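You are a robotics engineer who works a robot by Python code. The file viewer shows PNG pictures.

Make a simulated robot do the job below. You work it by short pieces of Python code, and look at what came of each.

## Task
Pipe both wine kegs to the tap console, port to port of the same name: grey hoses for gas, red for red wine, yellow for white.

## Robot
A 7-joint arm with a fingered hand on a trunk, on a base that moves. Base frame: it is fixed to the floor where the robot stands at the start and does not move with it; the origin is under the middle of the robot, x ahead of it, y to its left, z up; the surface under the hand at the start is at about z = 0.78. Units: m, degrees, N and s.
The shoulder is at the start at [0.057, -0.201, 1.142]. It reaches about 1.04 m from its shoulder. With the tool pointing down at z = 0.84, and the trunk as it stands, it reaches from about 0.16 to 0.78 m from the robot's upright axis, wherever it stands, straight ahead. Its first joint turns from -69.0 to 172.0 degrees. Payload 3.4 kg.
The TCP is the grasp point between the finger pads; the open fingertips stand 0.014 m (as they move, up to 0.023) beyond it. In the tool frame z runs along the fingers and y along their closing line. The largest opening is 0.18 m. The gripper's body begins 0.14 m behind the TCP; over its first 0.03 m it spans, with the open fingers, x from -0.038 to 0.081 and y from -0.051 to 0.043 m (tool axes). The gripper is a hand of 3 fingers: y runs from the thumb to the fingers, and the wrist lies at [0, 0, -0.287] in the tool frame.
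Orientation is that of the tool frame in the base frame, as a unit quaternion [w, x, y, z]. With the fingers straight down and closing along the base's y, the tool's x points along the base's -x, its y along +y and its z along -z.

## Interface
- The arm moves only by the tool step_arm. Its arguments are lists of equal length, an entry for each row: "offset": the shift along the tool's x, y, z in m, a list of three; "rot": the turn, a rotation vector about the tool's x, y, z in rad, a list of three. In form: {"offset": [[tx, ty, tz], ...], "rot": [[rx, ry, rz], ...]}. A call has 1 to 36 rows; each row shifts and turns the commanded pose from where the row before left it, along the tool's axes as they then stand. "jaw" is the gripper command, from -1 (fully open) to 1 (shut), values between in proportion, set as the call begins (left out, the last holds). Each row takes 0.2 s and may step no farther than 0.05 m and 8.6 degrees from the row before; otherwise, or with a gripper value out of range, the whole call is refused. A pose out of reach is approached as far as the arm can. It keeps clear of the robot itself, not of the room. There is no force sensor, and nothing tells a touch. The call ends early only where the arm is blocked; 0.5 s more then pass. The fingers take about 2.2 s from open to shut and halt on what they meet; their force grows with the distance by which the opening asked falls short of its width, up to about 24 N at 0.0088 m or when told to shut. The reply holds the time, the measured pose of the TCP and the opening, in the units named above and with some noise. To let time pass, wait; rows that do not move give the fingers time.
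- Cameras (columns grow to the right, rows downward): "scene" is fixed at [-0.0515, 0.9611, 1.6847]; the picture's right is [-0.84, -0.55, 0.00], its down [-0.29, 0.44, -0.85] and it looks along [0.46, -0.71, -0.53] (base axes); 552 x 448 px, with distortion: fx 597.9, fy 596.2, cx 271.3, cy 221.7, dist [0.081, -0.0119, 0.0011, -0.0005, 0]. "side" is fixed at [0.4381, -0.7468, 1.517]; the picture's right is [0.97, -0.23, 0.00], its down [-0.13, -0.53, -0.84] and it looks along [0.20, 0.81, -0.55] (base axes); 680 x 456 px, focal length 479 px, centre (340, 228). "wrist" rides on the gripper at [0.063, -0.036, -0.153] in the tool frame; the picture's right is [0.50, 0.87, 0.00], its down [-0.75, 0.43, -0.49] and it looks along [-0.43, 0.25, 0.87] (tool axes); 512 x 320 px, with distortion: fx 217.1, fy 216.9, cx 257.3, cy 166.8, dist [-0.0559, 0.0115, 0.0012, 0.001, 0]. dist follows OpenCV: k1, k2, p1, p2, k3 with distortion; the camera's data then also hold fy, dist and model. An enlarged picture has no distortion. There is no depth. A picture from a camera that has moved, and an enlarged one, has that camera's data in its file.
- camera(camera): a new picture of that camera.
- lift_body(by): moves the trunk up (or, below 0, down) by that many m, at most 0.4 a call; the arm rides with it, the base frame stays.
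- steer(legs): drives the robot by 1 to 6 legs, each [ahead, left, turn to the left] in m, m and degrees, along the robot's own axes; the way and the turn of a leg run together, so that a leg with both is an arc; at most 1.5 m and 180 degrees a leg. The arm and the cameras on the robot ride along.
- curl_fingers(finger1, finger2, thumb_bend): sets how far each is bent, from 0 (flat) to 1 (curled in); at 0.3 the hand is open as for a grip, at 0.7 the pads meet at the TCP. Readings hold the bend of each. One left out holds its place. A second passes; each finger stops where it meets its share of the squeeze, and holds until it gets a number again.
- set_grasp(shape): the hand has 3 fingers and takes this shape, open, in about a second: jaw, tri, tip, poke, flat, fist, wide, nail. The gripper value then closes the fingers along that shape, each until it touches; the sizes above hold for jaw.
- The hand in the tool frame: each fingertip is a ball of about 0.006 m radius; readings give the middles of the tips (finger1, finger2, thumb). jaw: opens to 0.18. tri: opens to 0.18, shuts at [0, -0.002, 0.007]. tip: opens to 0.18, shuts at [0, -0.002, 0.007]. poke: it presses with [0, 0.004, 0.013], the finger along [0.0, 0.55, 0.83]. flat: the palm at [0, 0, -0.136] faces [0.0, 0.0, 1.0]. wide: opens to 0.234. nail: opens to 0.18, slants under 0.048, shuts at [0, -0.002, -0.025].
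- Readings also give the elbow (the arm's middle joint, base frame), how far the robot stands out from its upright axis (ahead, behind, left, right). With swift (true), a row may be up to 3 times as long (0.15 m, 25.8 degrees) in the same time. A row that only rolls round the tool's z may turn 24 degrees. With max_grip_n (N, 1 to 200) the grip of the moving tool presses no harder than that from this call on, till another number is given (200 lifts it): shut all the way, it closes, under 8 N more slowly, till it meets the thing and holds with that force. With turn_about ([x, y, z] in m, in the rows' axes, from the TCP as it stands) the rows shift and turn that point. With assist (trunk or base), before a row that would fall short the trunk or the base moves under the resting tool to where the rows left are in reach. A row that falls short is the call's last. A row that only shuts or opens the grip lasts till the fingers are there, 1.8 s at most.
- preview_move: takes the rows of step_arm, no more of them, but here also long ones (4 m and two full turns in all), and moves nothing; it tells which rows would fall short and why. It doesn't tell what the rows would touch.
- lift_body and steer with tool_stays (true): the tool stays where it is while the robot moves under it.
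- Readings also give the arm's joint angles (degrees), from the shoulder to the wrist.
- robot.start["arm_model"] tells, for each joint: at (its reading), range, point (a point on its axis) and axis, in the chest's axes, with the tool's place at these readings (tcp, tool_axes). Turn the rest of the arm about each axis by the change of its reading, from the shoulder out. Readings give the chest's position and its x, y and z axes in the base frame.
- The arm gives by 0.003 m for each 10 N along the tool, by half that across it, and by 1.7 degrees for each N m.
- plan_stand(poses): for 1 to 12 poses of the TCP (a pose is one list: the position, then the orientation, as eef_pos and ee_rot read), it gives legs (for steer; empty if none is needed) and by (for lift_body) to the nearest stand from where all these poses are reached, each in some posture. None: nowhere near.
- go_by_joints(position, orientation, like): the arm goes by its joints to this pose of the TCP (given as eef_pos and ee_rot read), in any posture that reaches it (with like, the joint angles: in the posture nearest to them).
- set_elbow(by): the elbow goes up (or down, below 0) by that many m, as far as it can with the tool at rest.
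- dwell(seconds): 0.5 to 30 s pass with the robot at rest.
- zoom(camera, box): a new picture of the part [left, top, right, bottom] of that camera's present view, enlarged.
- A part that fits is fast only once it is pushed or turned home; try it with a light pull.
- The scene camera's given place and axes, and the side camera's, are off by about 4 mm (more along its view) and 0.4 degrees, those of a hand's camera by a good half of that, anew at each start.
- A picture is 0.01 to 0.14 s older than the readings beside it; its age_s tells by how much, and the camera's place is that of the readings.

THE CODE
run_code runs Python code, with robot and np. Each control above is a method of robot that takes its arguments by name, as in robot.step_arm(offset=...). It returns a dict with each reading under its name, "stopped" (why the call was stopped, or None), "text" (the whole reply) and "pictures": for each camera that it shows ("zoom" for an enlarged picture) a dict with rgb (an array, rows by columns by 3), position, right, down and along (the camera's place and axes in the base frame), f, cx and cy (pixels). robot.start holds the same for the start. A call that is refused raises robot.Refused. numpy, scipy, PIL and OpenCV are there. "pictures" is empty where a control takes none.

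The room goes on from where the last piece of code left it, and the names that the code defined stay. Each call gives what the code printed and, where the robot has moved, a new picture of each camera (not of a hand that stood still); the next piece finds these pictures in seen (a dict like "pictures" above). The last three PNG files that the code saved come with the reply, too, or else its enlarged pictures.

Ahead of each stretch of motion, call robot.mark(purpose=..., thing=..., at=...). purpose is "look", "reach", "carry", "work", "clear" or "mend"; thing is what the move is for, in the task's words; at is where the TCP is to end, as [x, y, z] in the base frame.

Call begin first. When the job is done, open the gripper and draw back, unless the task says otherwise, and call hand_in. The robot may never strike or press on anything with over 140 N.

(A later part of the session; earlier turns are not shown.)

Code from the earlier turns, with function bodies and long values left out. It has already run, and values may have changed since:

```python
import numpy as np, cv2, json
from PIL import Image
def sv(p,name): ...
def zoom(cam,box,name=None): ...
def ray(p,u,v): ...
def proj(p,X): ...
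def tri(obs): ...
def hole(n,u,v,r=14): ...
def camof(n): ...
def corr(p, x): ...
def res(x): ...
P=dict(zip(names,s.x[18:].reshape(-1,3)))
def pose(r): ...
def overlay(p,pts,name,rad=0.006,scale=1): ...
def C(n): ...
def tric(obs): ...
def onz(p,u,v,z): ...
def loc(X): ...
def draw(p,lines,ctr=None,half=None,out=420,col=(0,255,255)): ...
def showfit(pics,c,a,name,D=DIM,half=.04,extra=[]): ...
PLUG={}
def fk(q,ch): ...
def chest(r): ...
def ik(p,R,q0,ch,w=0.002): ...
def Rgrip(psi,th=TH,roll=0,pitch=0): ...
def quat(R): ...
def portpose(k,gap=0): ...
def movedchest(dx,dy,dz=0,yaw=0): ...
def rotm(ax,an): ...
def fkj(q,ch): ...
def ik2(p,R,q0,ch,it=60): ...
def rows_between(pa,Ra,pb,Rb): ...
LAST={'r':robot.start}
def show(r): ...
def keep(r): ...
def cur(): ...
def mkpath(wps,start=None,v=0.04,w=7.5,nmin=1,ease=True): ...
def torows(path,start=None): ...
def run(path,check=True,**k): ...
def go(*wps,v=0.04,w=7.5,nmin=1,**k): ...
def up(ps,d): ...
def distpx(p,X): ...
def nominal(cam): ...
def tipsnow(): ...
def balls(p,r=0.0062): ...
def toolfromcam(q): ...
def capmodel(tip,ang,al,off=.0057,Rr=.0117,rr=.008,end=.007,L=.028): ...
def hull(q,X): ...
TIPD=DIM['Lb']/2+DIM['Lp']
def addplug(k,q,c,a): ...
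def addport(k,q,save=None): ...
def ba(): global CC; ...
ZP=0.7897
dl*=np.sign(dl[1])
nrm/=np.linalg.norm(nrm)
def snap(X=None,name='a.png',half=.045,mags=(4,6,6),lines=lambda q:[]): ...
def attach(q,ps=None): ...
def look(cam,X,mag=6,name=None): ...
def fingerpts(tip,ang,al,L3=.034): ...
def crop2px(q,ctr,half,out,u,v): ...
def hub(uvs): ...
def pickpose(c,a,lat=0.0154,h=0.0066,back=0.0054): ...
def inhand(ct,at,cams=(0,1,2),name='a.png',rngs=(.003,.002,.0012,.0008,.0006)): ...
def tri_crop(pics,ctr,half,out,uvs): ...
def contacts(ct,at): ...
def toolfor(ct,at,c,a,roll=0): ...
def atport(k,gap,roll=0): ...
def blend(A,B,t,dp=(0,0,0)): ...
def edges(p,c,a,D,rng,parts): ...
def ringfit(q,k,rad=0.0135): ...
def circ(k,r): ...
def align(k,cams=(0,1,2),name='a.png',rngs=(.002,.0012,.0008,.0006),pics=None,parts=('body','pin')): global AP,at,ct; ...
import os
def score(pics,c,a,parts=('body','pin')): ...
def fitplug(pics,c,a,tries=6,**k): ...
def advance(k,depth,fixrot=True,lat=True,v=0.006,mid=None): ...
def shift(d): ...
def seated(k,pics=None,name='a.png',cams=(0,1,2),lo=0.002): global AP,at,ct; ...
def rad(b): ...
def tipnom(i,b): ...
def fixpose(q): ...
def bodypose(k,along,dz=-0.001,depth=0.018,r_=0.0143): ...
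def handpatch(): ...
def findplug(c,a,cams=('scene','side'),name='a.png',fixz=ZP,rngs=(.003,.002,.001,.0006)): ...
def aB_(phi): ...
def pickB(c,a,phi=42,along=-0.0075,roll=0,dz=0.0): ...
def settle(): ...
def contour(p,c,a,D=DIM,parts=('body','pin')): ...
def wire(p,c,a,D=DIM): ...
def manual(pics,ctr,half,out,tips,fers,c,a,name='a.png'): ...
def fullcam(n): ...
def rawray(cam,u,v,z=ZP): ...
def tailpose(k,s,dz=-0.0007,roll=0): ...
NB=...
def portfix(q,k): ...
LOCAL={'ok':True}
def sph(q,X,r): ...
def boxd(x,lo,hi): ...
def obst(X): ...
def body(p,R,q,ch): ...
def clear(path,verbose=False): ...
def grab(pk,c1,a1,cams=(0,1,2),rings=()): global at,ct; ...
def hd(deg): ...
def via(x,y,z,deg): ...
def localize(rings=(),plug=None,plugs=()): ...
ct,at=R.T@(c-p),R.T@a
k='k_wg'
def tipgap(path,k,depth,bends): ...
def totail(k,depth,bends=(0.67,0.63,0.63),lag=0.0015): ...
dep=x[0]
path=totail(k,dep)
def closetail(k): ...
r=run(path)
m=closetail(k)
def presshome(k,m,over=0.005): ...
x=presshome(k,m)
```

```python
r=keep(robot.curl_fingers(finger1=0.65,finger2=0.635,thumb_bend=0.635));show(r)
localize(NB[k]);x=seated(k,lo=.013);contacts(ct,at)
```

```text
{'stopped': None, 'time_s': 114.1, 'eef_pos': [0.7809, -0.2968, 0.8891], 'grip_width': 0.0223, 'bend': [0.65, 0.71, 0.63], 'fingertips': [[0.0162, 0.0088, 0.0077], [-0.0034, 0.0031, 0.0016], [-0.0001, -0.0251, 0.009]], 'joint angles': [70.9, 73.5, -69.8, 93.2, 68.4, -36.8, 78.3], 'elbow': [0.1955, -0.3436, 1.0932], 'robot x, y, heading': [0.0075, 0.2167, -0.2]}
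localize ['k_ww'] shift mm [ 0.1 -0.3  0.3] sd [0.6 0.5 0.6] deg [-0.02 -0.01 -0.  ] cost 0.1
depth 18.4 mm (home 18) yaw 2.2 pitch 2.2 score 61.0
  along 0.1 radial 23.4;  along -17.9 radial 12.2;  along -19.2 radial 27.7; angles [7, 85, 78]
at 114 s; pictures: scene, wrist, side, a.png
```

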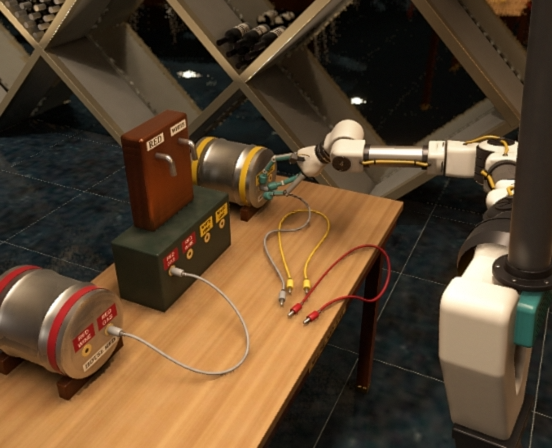

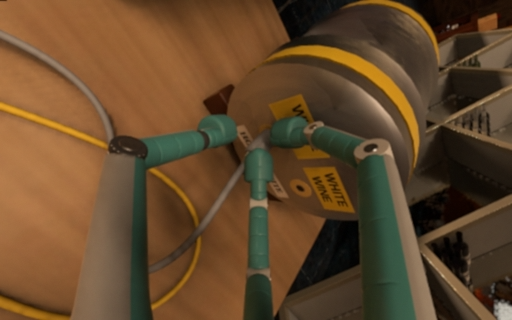

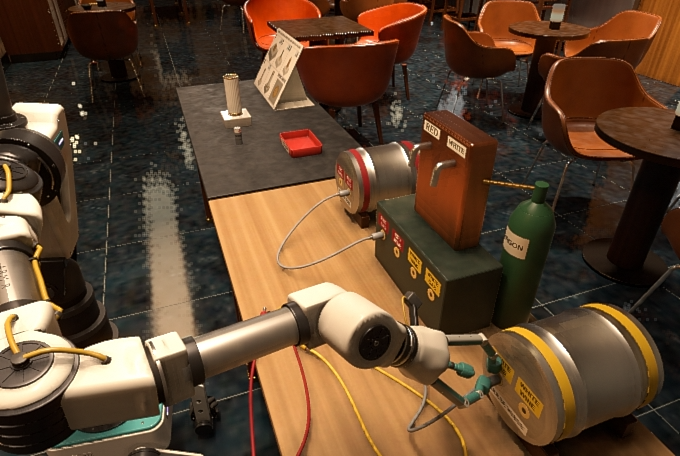

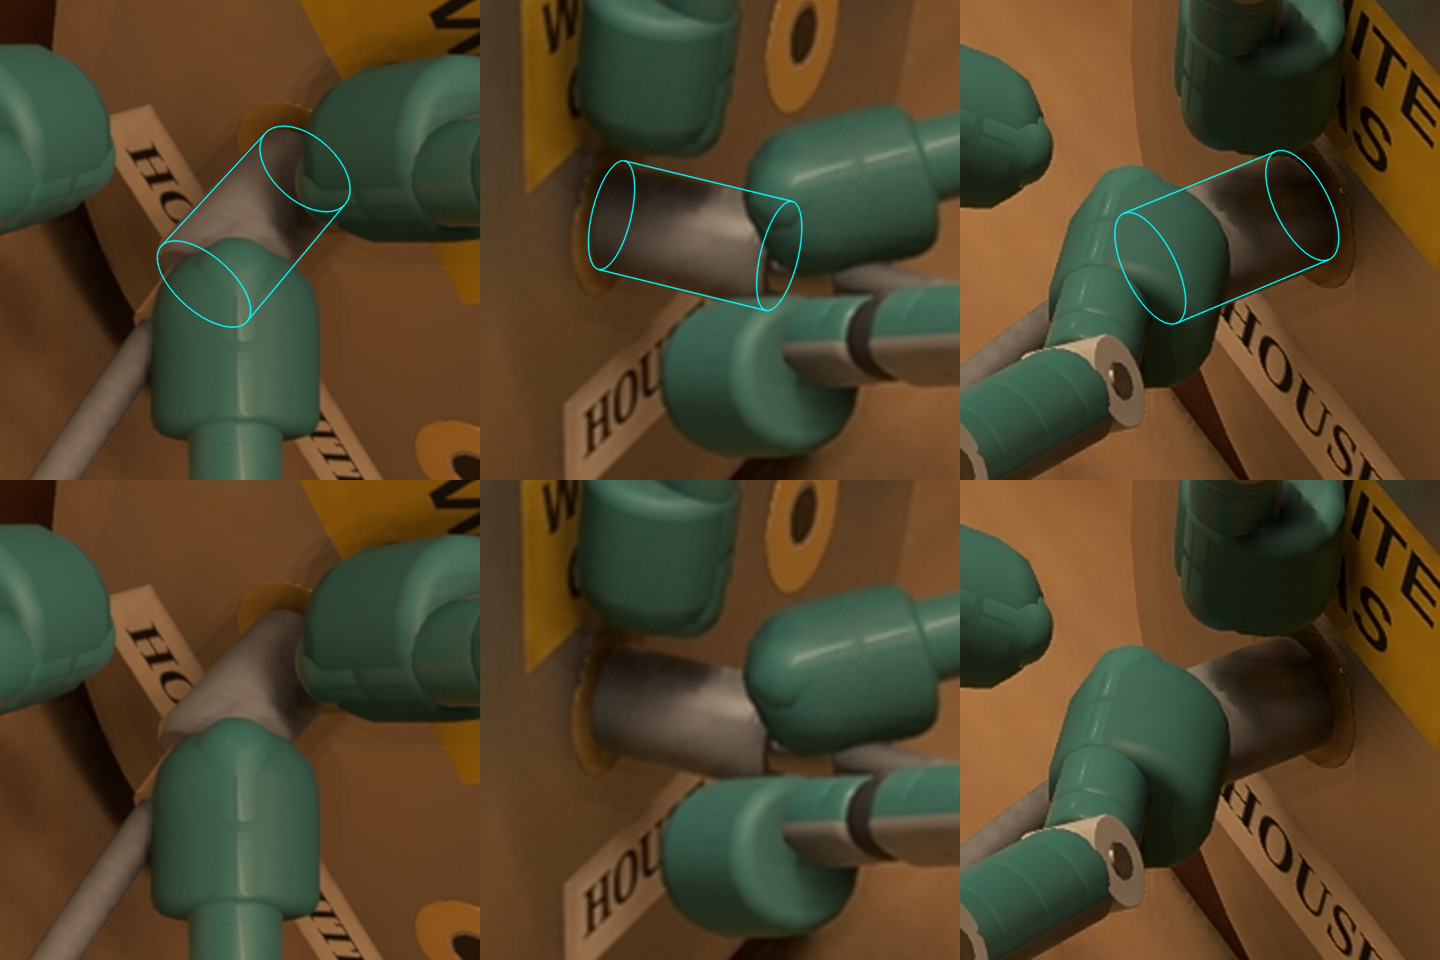

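```python
b_=rawray('scene',282,297);t_=rawray('scene',280,306);print(b_,t_)
g2=findplug(b_,(t_-b_)/np.linalg.norm(t_-b_),cams=('scene',),name='b.png',rngs=(.004,.002,.001,.0006))
for n in('y1','y2','r1','r2'): PLUG[n]=findplug(*PLUG[n],cams=('scene',),name='c.png')
os.remove('c.png')
q=look('scene',np.array([.6,-.1,.79]),2.6);sv(q,'a.png')
```

```text
[0.5465 0.0058 0.7897] [0.5326 0.0368 0.7897]
plug [0.549  0.0031 0.7897] moved [ 2.5 -2.7  0. ] heading 119.1 pitch -0.0 res 0.084 [62]
plug [ 0.5573 -0.0457  0.7897] moved [0.  0.5 0. ] heading 121.1 pitch -0.0 res 0.036 [61]
plug [ 0.5221 -0.0667  0.7897] moved [-0.1  0.3  0. ] heading 120.7 pitch -0.1 res 0.041 [64]
plug [0.4977 0.0238 0.7897] moved [-0.2  0.4  0. ] heading 85.4 pitch -0.0 res 0.062 [64]
plug [0.4518 0.0262 0.7897] moved [-0.2  0.3  0. ] heading 78.8 pitch -0.0 res 0.063 [64]
at 114 s; pictures: b.png, a.png
```

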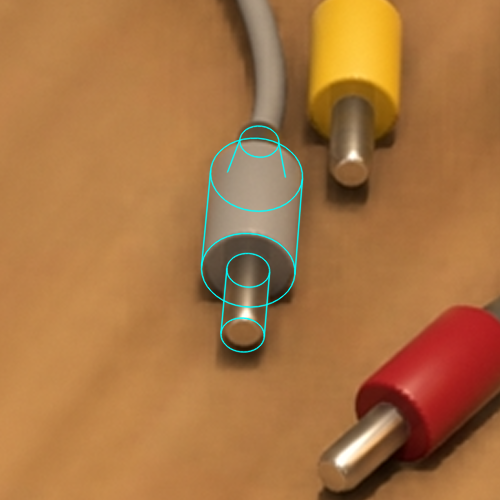

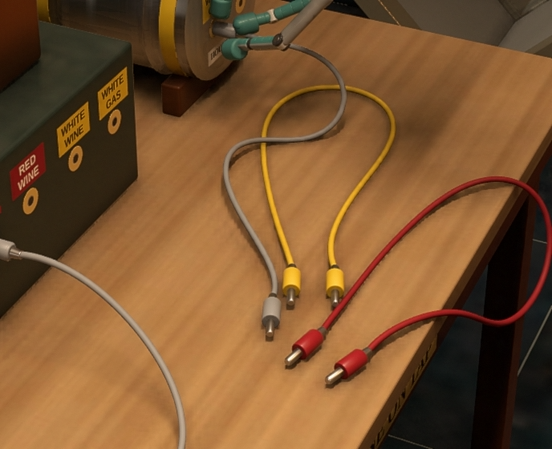

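```python
p,R=cur();X=p+R@np.array([0,-.035,-.02])
pics=[look('wrist',X,2.5),look('scene',X,6),look('side',X,5)]
Image.fromarray(np.hstack([draw(q,balls(q,.006),X,.06,600) for q in pics])).save('a.png')
```

```text
at 114 s; pictures: a.png
```

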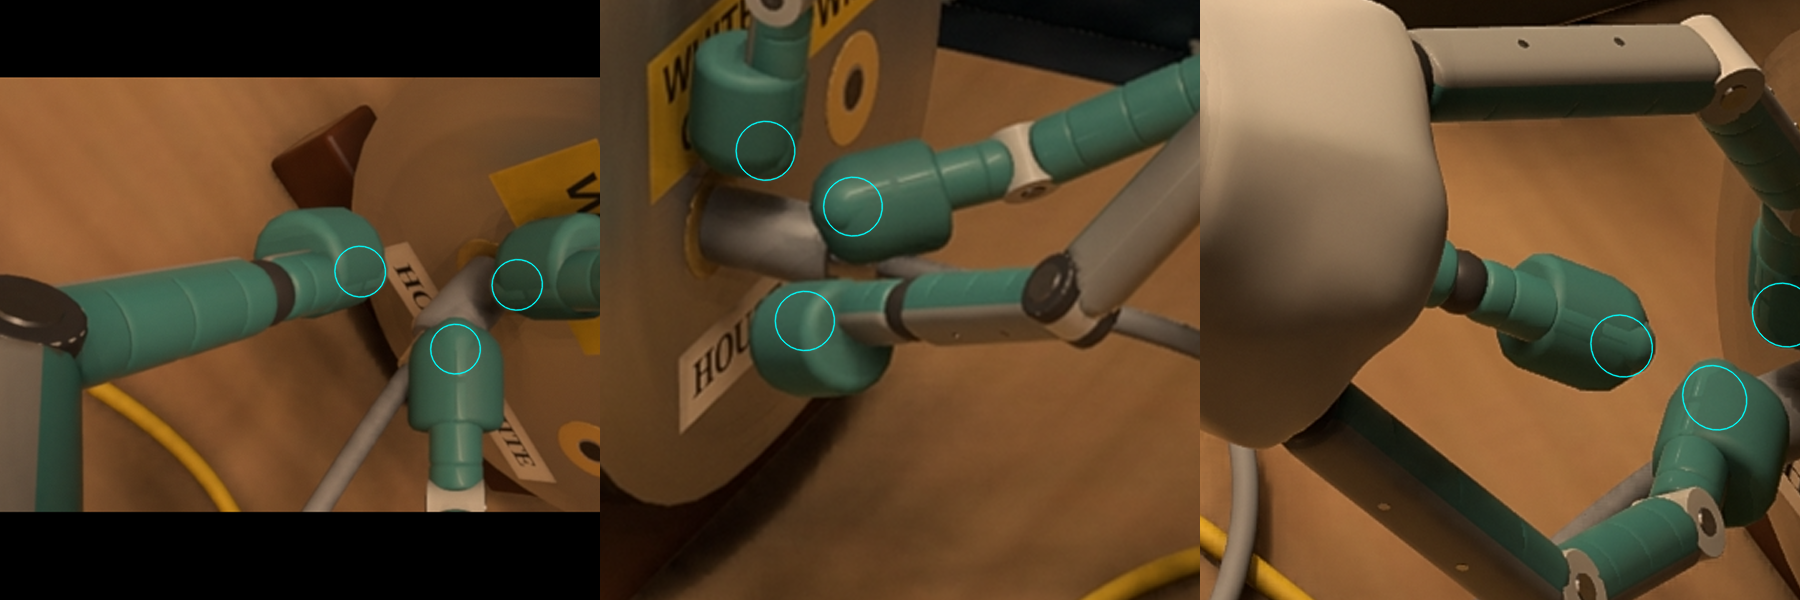

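```python
J,e=tri_crop(pics,X,.06,600,[(268,292),(303,307),(265,283)]);Jt=R.T@(J-p);print(Jt,e,Jt-np.array(LAST['r']['fingertips'][2]))
DTH=Jt-np.array(LAST['r']['fingertips'][2]);DTH[0]=0
DF2=np.array([-.021,.012,-.030])
def segd(a0,a1,b0,b1):
    A=np.linspace(a0,a1,25);B=np.linspace(b0,b1,25);return np.linalg.norm(A[:,None]-B[None],axis=2).min()
def plugsegs(c,a): return [(c-a*.007,c+a*.007,.0085),(c+a*.014,c+a*(TIPD-.004),.004),(c-a*.014,c-a*.05+[0,0,-.003],.004)]
def linkgap(pk,others,b=.64):
    p,R=pk;out=[]
    for t,d in((tipnom(1,b),DF2),(tipnom(2,b),DTH)):
        out.append(round(1000*float(min(segd(p+R@t,p+R@(t+d),s0,s1)-r-.006 for o in others for s0,s1,r in plugsegs(*o))),1))
    return out
for phi in(40,45,50):
    print(phi,[(al,linkgap(pickB(*g2,phi=phi,along=al/1000,dz=-.002),[PLUG['y1'],PLUG['r1']])) for al in(-7.5,-5,-3,-1)])
```

```text
[ 0.0011 -0.0407 -0.0242] [np.float64(0.7), np.float64(1.2), np.float64(0.5)] [ 0.0012 -0.0156 -0.0332]
40 [(-7.5, [26.2, -5.8]), (-5, [27.0, -4.6]), (-3, [27.7, -3.6]), (-1, [28.6, -2.5])]
45 [(-7.5, [26.2, -5.5]), (-5, [27.0, -4.1]), (-3, [27.7, -2.9]), (-1, [28.5, -1.7])]
50 [(-7.5, [26.1, -5.0]), (-5, [26.9, -3.4]), (-3, [27.6, -2.1]), (-1, [28.5, -0.8])]
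at 114 s; pictures: none, as the robot has not moved
```

```python
def pickY(c,a,yaw,phi,along,dz):
    a2=rotm(np.array([0,0,1.]),np.radians(yaw))@a
    return pickB(c+a*along,a2,phi=phi,along=0,dz=dz)
for yaw in(-10,-15,-20,-25):
  for phi in(42,47):
    print(yaw,phi,[(al,linkgap(pickY(*g2,yaw,phi,al/1000,-.002),[PLUG['y1'],PLUG['r1']],.635)[1],linkgap(pickY(*g2,yaw,phi,al/1000,-.002),[g2],.635)) for al in(-7,-5,-3)])
```

```text
-10 42 [(-7, -1.6, [4.1, 4.0]), (-5, -0.4, [3.7, 4.0]), (-3, 0.9, [3.5, 4.0])]
-10 47 [(-7, -1.3, [4.0, 4.0]), (-5, 0.1, [3.6, 4.0]), (-3, 1.5, [3.5, 4.0])]
-15 42 [(-7, 0.1, [4.1, 3.8]), (-5, 1.5, [3.5, 3.8]), (-3, 2.9, [3.2, 3.8])]
-15 47 [(-7, 0.5, [4.0, 3.8]), (-5, 1.9, [3.5, 3.8]), (-3, 3.4, [3.1, 3.8])]
-20 42 [(-7, 1.9, [4.1, 3.4]), (-5, 3.4, [3.3, 3.4]), (-3, 4.9, [2.8, 3.4])]
-20 47 [(-7, 2.3, [4.0, 3.4]), (-5, 3.8, [3.3, 3.4]), (-3, 5.4, [2.8, 3.4])]
-25 42 [(-7, 3.7, [4.1, 2.9]), (-5, 5.3, [3.2, 2.9]), (-3, 6.9, [2.5, 2.9])]
-25 47 [(-7, 4.1, [4.0, 3.0]), (-5, 5.7, [3.1, 3.0]), (-3, 7.4, [2.4, 3.0])]
at 114 s; pictures: none, as the robot has not moved
```

```python
pk=pickY(*g2,-15,42,-0.006,-0.001);hv=up(pk,.02);p,R=cur()
w1=(p-nrm*0.02+[0,0,.03],R)
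path=mkpath([w1,blend(w1,hv,.5,(-.02,0,.035)),blend(w1,hv,.9,(0,0,.025)),hv],v=.035,w=7.5)
clear(path+[pk])
robot.mark(purpose='reach',thing='second grey gas hose, second plug',at=list(map(float,pk[0])))
r=run(path,jaw=0.68,max_grip_n=8);show(r)
LOCAL['ok']=True;x=seated('k_wg',lo=.013,cams=(1,2),name='b.png')
OTH=[PLUG[n] for n in('y1','y2','r1','r2')]
localize(plugs=OTH+[g2]);c2,a2=findplug(*g2,cams=('wrist',))
```

```text
min clearance (0.022, 'J2_0', 'keg-1') at row 0 of 17 last (0.148, 'W', 'keg-1') lowest arm part 0.081 q end [ 65.  60. -61.  92. 122. -81. -20.]
16 rows; err mm [ 2.9 -2.3 -2.9] deg [ 0.12  0.34 -0.26] stopped None
{'stopped': None, 'time_s': 117.8, 'eef_pos': [0.5547, -0.0041, 0.8167], 'grip_width': 0.0283, 'bend': [0.64, 0.63, 0.64], 'fingertips': [[0.0184, 0.01, 0.0069], [-0.0181, 0.0105, 0.0069], [-0.0004, -0.021, 0.0079]], 'joint angles': [71.8, 62.7, -67.5, 94.4, 125.3, -78.9, -19.1], 'elbow': [0.2536, -0.3177, 1.0661], 'robot x, y, heading': [0.0076, 0.2167, -0.2]}
depth 18.4 mm (home 18) yaw 1.2 pitch 1.4 score 76.2
localize ['plug', 'plug', 'plug', 'plug'] shift mm [0.3 0.9 1. ] sd [0.2 0.3 0.4] deg [ 0.02  0.05 -0.02] cost 2.4
plug [0.549  0.0035 0.7897] moved [0.  0.4 0. ] heading 119.7 pitch 0.0 res 0.048 [53]
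at 118 s; pictures: scene, wrist, side, b.png, a.png
```

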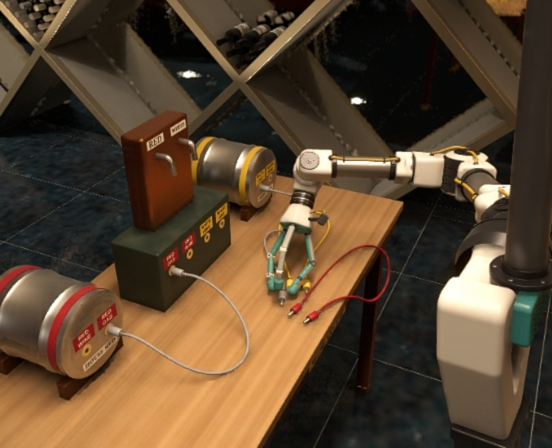

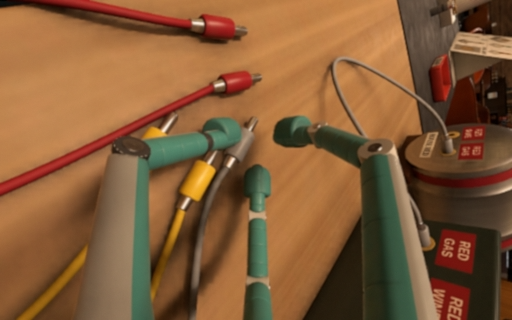

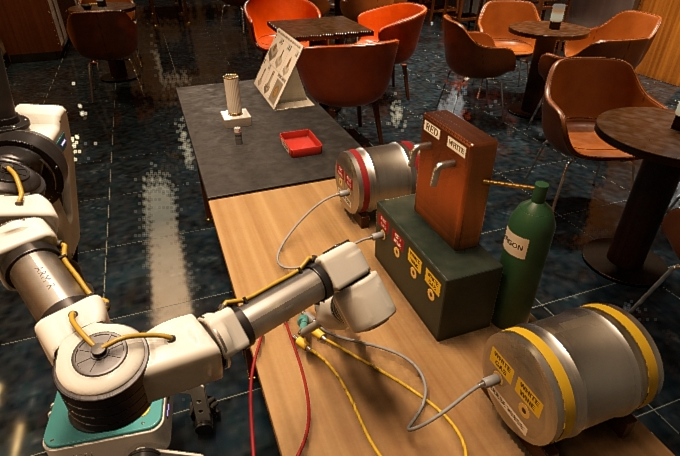

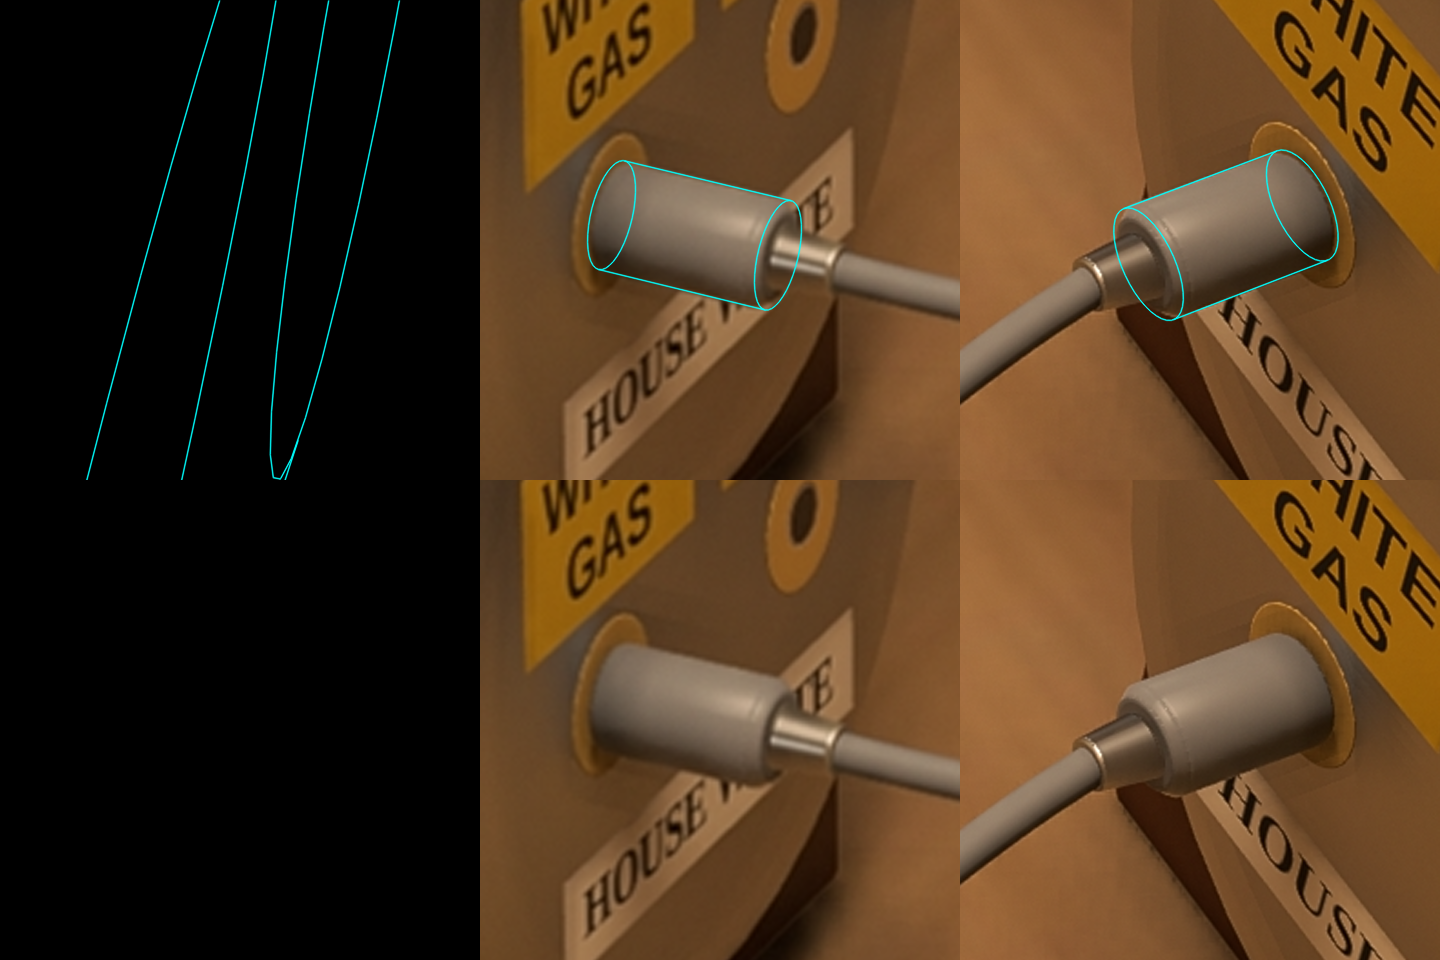

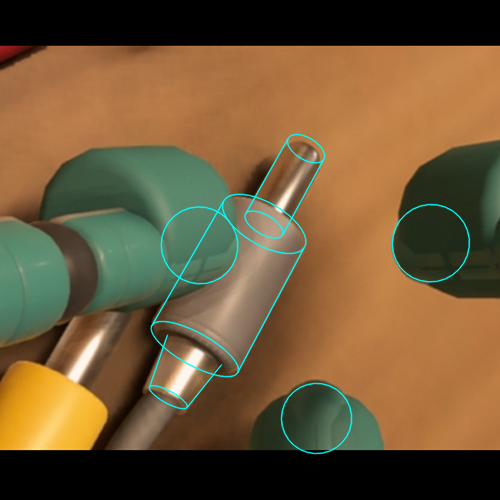

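```python
def descend(pk,c2,a2,oth):
    global ct,at
    r=go(pk,v=0.012);localize(plugs=list(oth)+[(c2,a2)]);p,R=cur()
    print('off target',((p-pk[0])*1000).round(1),'tip heights over axis',[round(1000*float(t[2]-ZP),1) for t in tipsnow()])
    ct,at=R.T@(c2-p),R.T@a2;contacts(ct,at)
def tipdist():
    f=np.array(LAST['r']['fingertips']);print('bend',LAST['r']['bend'],'tips',f.tolist(),'tip distance',round(1000*np.linalg.norm(f[1]-f[2]),1))
def guess():
    """plug pose in the hand that the two tips imply"""
    f=np.array(LAST['r']['fingertips']);l=f[1]-f[2];l/=np.linalg.norm(l);a=at-l*(at@l);a/=np.linalg.norm(a);return (f[1]+f[2])/2+a*.0065,a
pk=pickY(c2,a2,-15,42,-0.006,-0.0012)
descend(pk,c2,a2,OTH)
r=keep(robot.curl_fingers(finger1=0.668,finger2=0.71,thumb_bend=0.71));tipdist()
localize(plugs=OTH[2:]);ct,at,pics=inhand(*guess(),(0,1,2));contacts(ct,at);print([round(1000*float(t[2]-ZP),1) for t in tipsnow()])
```

```text
3 rows; err mm [-1.2 -1.2 -0.8] deg [-0.08  0.18  0.06] stopped None
localize ['plug', 'plug', 'plug', 'plug', 'plug'] shift mm [0.9 0.8 1.4] sd [0.1 0.2 0.4] deg [0.04 0.01 0.04] cost 3.1
off target [-0.3 -0.7  1.5] tip heights over axis [22.1, -0.8, -0.7]
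  along 12.5 radial 22.4;  along -12.2 radial 17.2;  along -3.1 radial 17.4; angles [83, 175, 102]
bend [0.66, 0.65, 0.67] tips [[0.0137, 0.0084, 0.0076], [-0.0142, 0.0086, 0.0091], [0.0, -0.0168, 0.0076]] tip distance 29.1
localize ['plug', 'plug'] shift mm [0.6 1.2 0.5] sd [0.3 0.6 0.6] deg [ 0.01 -0.   -0.06] cost 1.5
plug [0.5487 0.0041 0.7895] heading 116.2 pitch -0.0 in tool [-0.0025 -0.0027  0.012 ] [0.6673 0.1543 0.7286] res 0.142 [55, 36, 20]
  along 9.3 radial 17.8;  along -8.2 radial 14.3;  along -3.8 radial 14.5; angles [85, 172, 104]
[17.3, -1.6, -0.8]
at 120 s; pictures: scene, wrist, side, a.png
```

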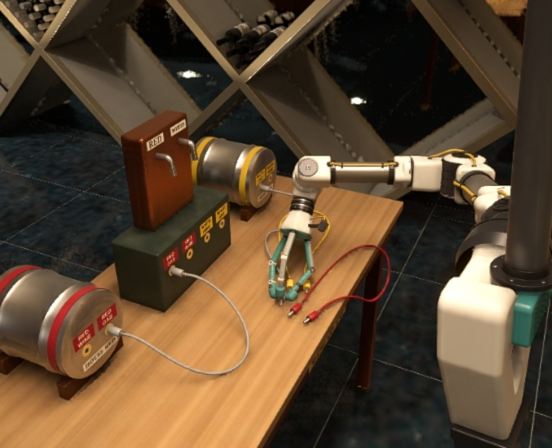

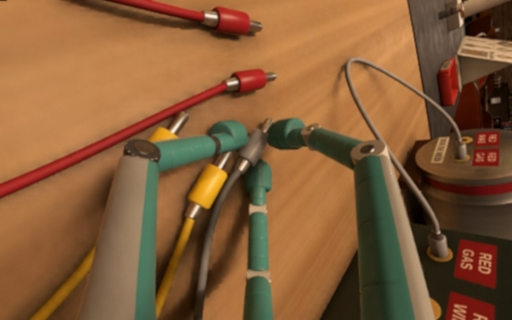

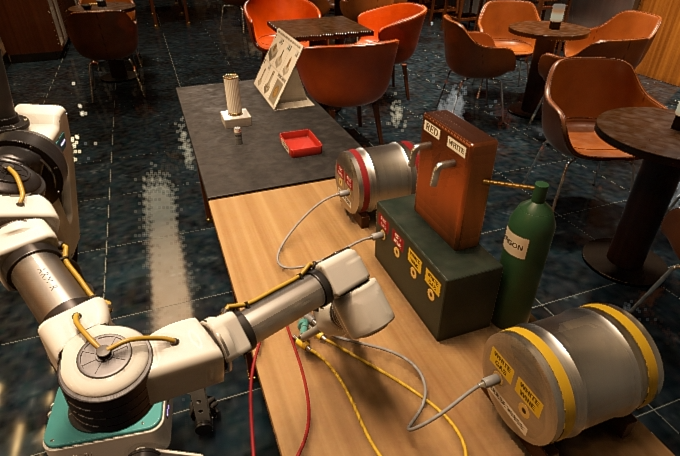

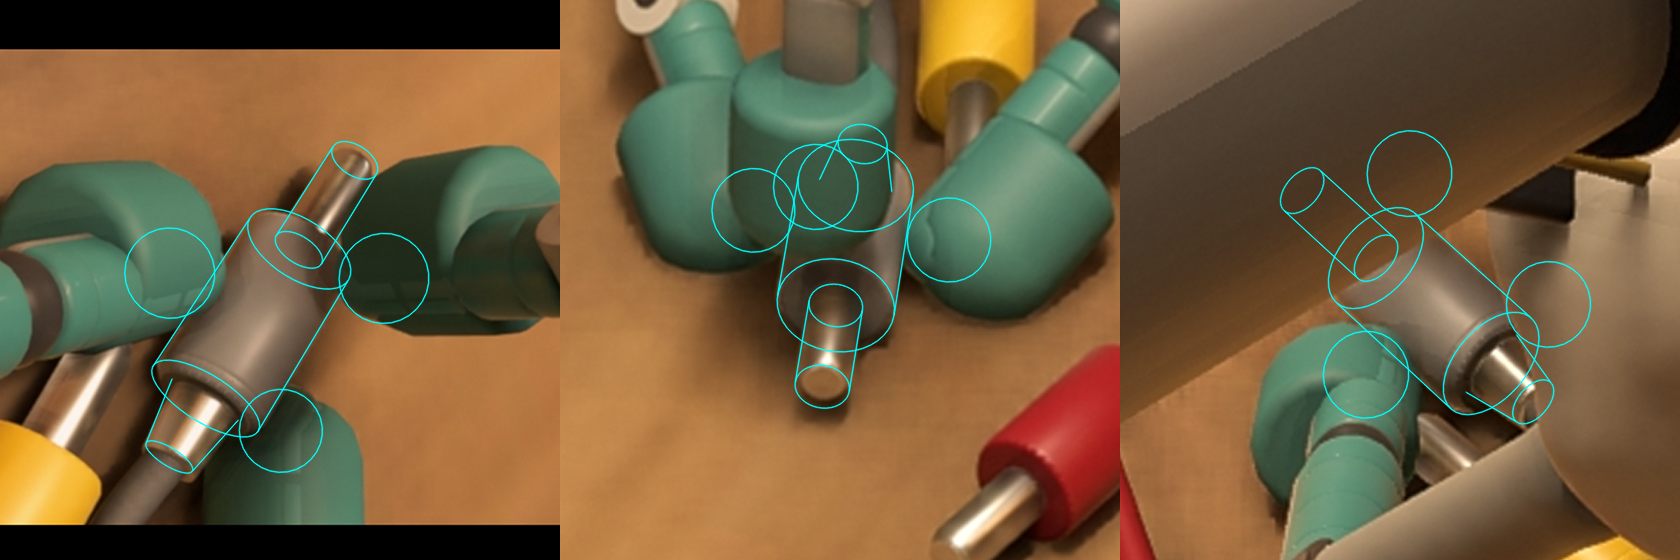

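```python
pp=up(cur(),.0015)
r=run([pp,pp,pp],max_grip_n=10);tipdist()
localize(plugs=OTH[2:]);ct,at,pics=inhand(ct,at,(0,1,2),rngs=(.002,.001,.0006));contacts(ct,at);print([round(1000*float(t[2]-ZP),1) for t in tipsnow()])
```

```text
3 rows; err mm [-0.9 -0.5 -1.3] deg [-0.12 -0.02  0.22] stopped None
bend [0.66, 0.65, 0.68] tips [[0.0137, 0.0084, 0.0076], [-0.0142, 0.0086, 0.0091], [-0.0001, -0.0156, 0.0089]] tip distance 28.0
localize ['plug', 'plug'] shift mm [0.6 1.3 0.6] sd [0.3 0.5 0.6] deg [ 0.02  0.01 -0.08] cost 1.9
plug [0.5489 0.0049 0.7898] heading 112.5 pitch 0.0 in tool [-0.0027 -0.0024  0.0123] [0.6425 0.2171 0.7349] res 0.113 [44, 37, 23]
  along 9.4 radial 17.9;  along -7.4 radial 14.5;  along -3.7 radial 13.3; angles [87, 172, 102]
[17.8, -1.1, -0.7]
at 122 s; pictures: scene, wrist, side, a.png
```

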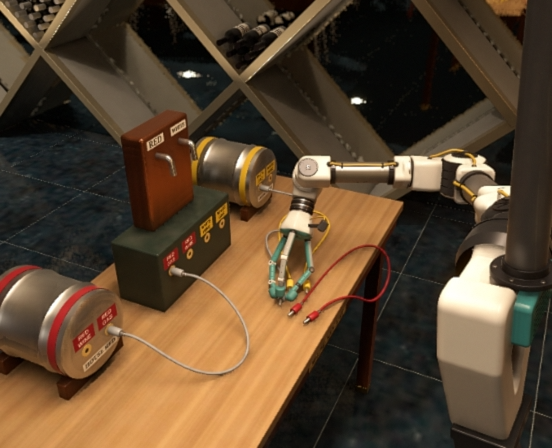

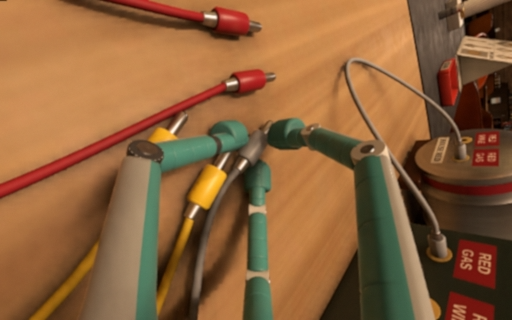

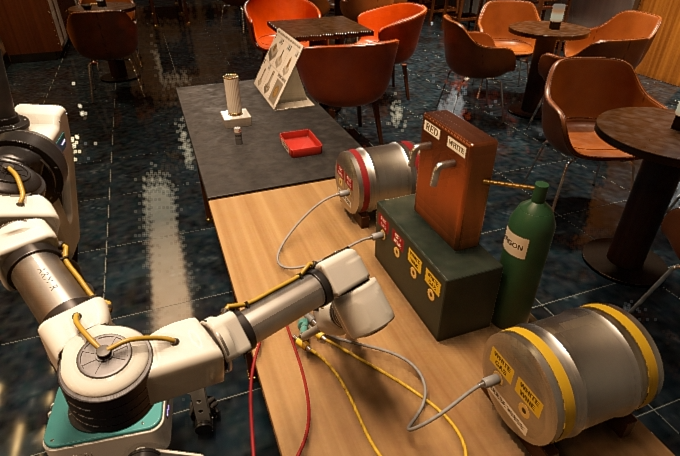

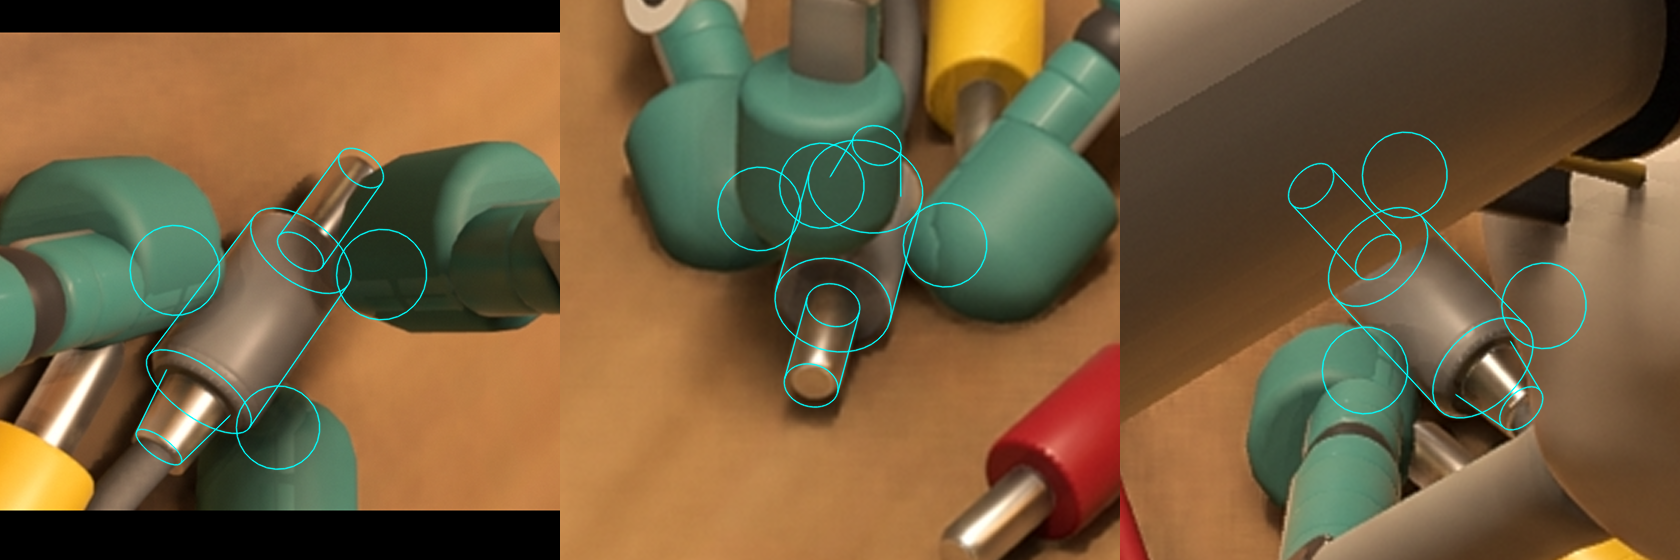

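```python
robot.mark(purpose='carry',thing='second grey gas hose, second plug to console WHITE GAS',at=[0.73,-0.085,0.886])
c0=cur();r=run([up(c0,z) for z in(.0015,.003,.006,.011,.017,.021)]);tipdist()
localize(plugs=OTH[2:]);ct,at,pics=inhand(ct,at,(0,1));contacts(ct,at)
```

```text
6 rows; err mm [ 1.1 -0.1 -1.9] deg [ 0.05 -0.08 -0.13] stopped None
bend [0.66, 0.66, 0.69] tips [[0.0137, 0.0084, 0.0076], [-0.0128, 0.0076, 0.0097], [-0.0001, -0.0157, 0.011]] tip distance 26.6
localize ['plug', 'plug'] shift mm [-0.2  1.3  1.3] sd [0.3 0.5 0.6] deg [ 0.05  0.05 -0.04] cost 2.4
plug [0.5487 0.0062 0.81  ] heading 111.9 pitch 1.9 in tool [-0.0019 -0.0026  0.0126] [0.6594 0.2349 0.7141] res 0.142 [44, 39]
  along 9.3 radial 17.4;  along -6.9 radial 13.5;  along -3.0 radial 13.0; angles [85, 164, 110]
at 124 s; pictures: scene, wrist, side, a.png
```

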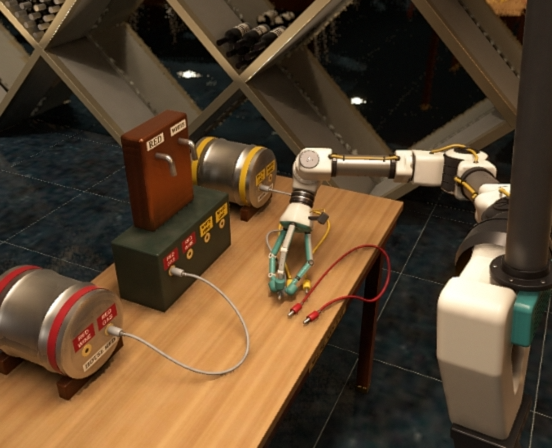

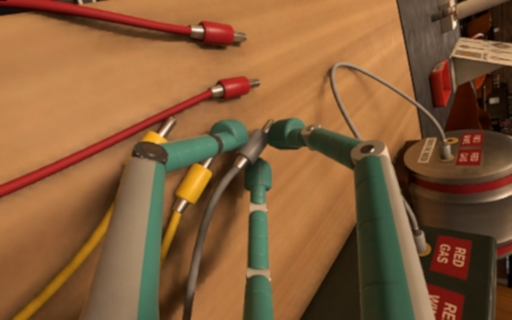

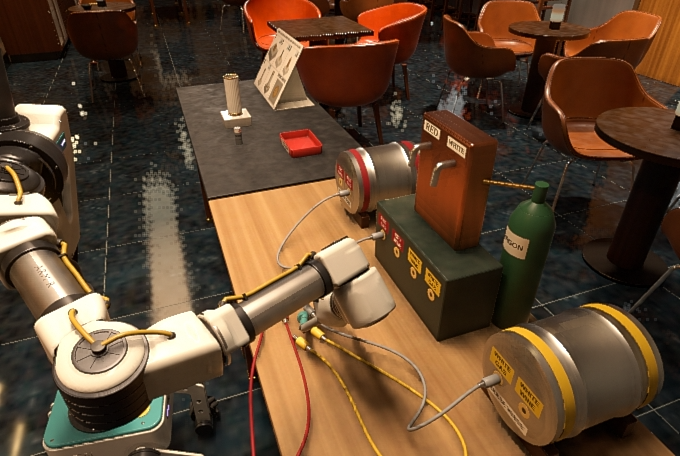

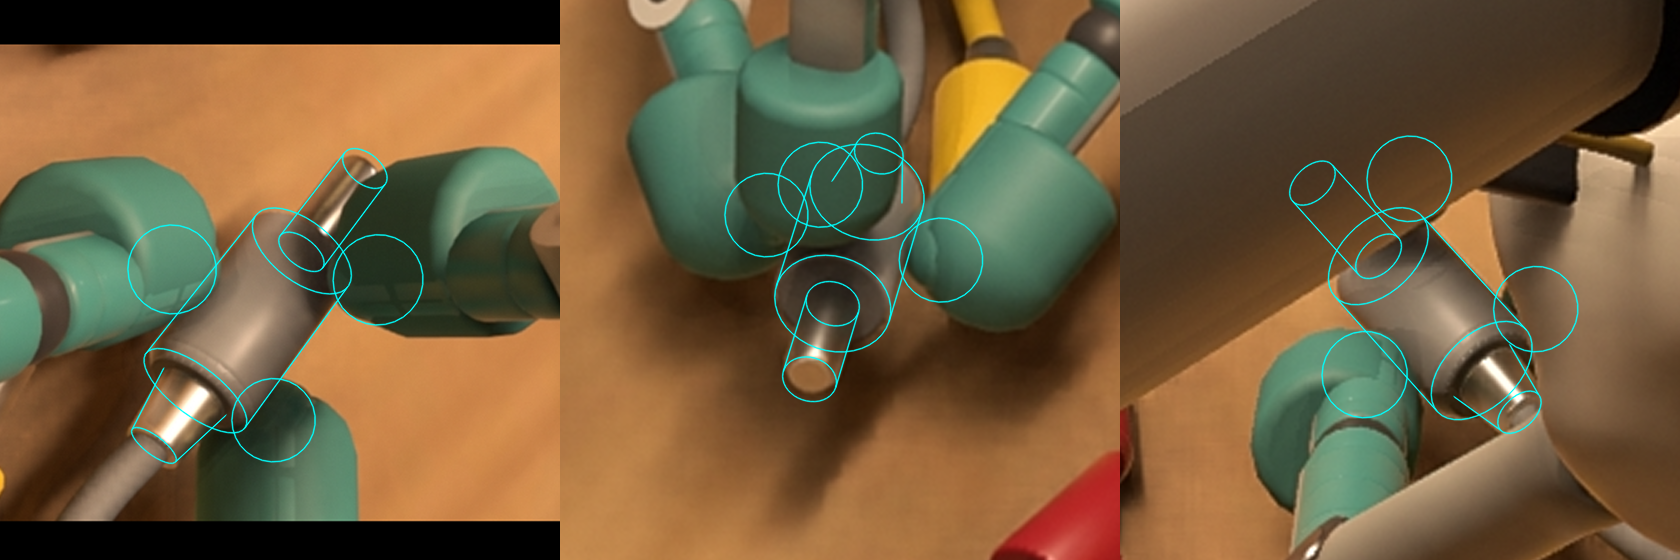

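```python
k='c_wg';tg=atport(k,0.012)
path=mkpath([via(.565,-.02,.85,85),via(.645,-.08,.885,30),tg],v=.028,w=6.5)
clear(path)
r=run(path);tipdist()
localize([k]+NB[k]);c,a=align(k,rngs=(.003,.002,.001,.0006));contacts(ct,at)
```

```text
min clearance (0.029, 'J2_0', 'console') at row 17 of 18 last (0.029, 'J2_0', 'console') lowest arm part 0.108 q end [ 67.  65. -68. 117.  42. -59. 123.]
18 rows; err mm [-2.6 -0.3  0.4] deg [ 0.1 -0.5 -0.1] stopped None
bend [0.66, 0.66, 0.69] tips [[0.0137, 0.0084, 0.0076], [-0.0128, 0.0076, 0.0097], [-0.0001, -0.0157, 0.011]] tip distance 26.6
localize ['c_wg', 'c_ww'] shift mm [ 0.2 -0.3 -0.4] sd [0.5 0.2 0.5] deg [-0.02  0.01 -0.01] cost 0.4
tip: depth -12.7 left -0.33 up -0.43 mm; yaw 0.5 pitch 0.6 res 0.133 [39, 47, 39] in tool [-0.0022 -0.0024  0.0143] [0.6642 0.2259 0.7126]
  along 8.2 radial 18.6;  along -8.0 radial 13.0;  along -3.9 radial 13.3; angles [81, 176, 103]
at 128 s; pictures: scene, wrist, side, a.png
```

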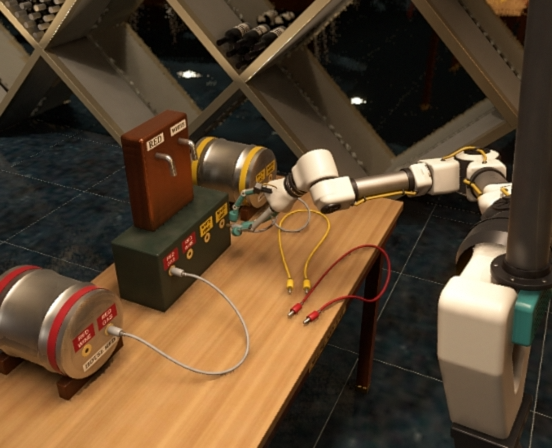

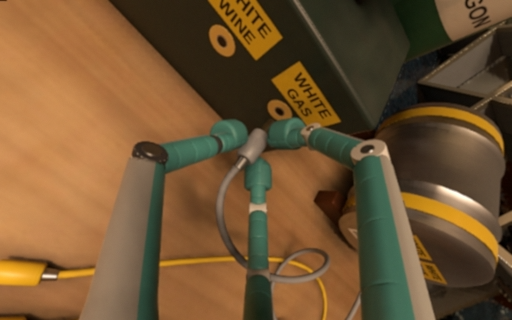

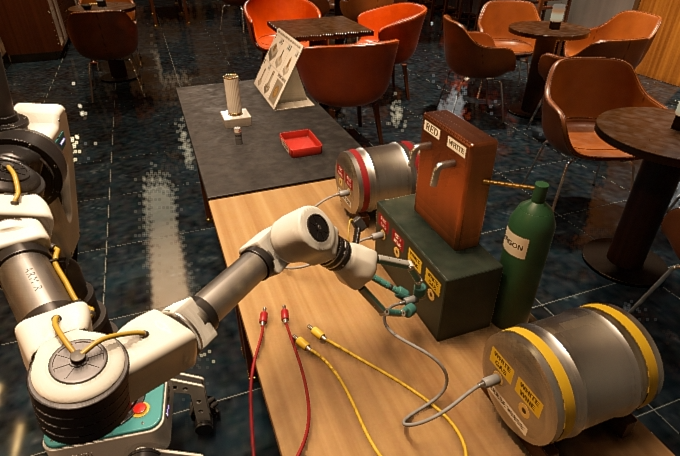

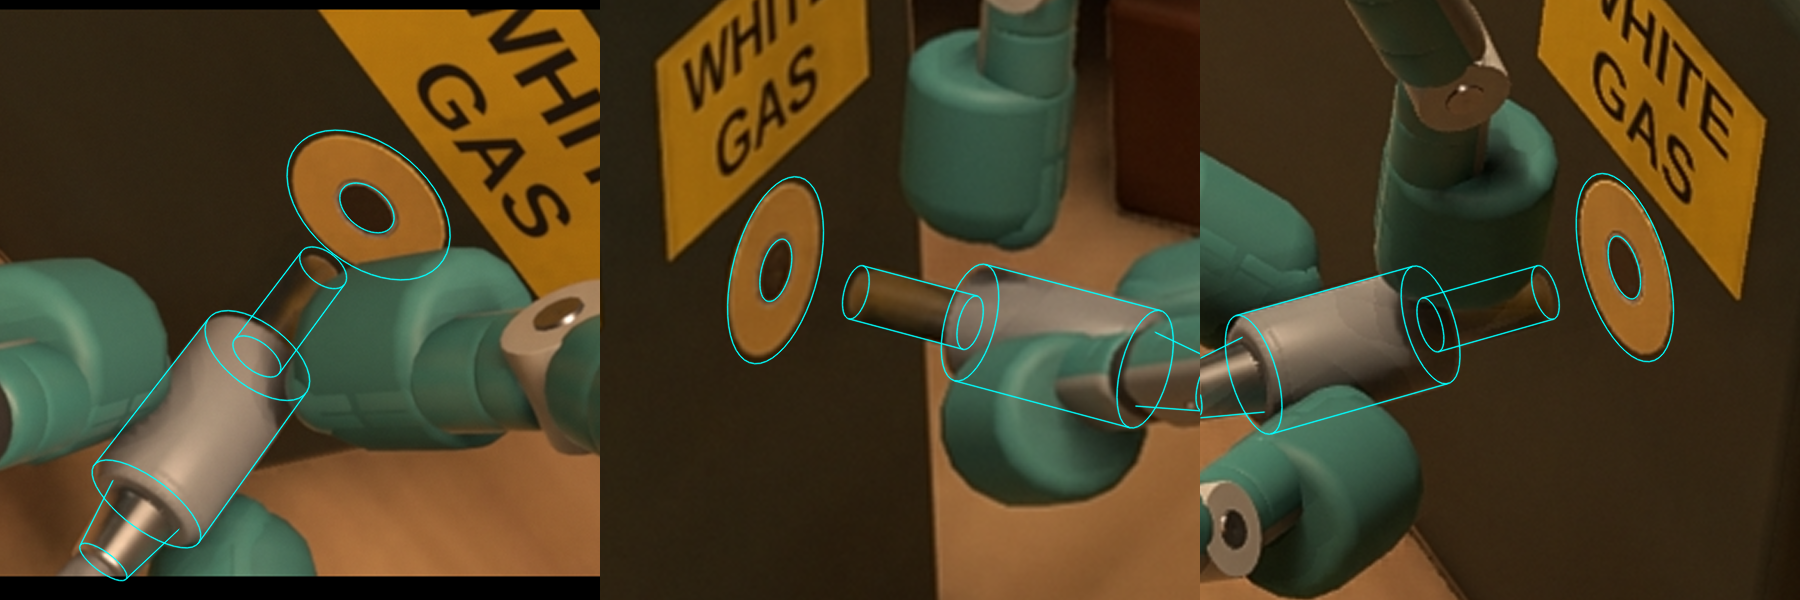

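```python
import inspect
ims=[robot.camera(camera=c)['pictures'][c]['rgb'] for c in ('scene','side','wrist')]
for n,i in zip('bcd',ims): Image.fromarray(i).resize((i.shape[1]*2,i.shape[0]*2),Image.LANCZOS).save(n+'.png')
```

```text
at 128 s; pictures: b.png, c.png, d.png
```

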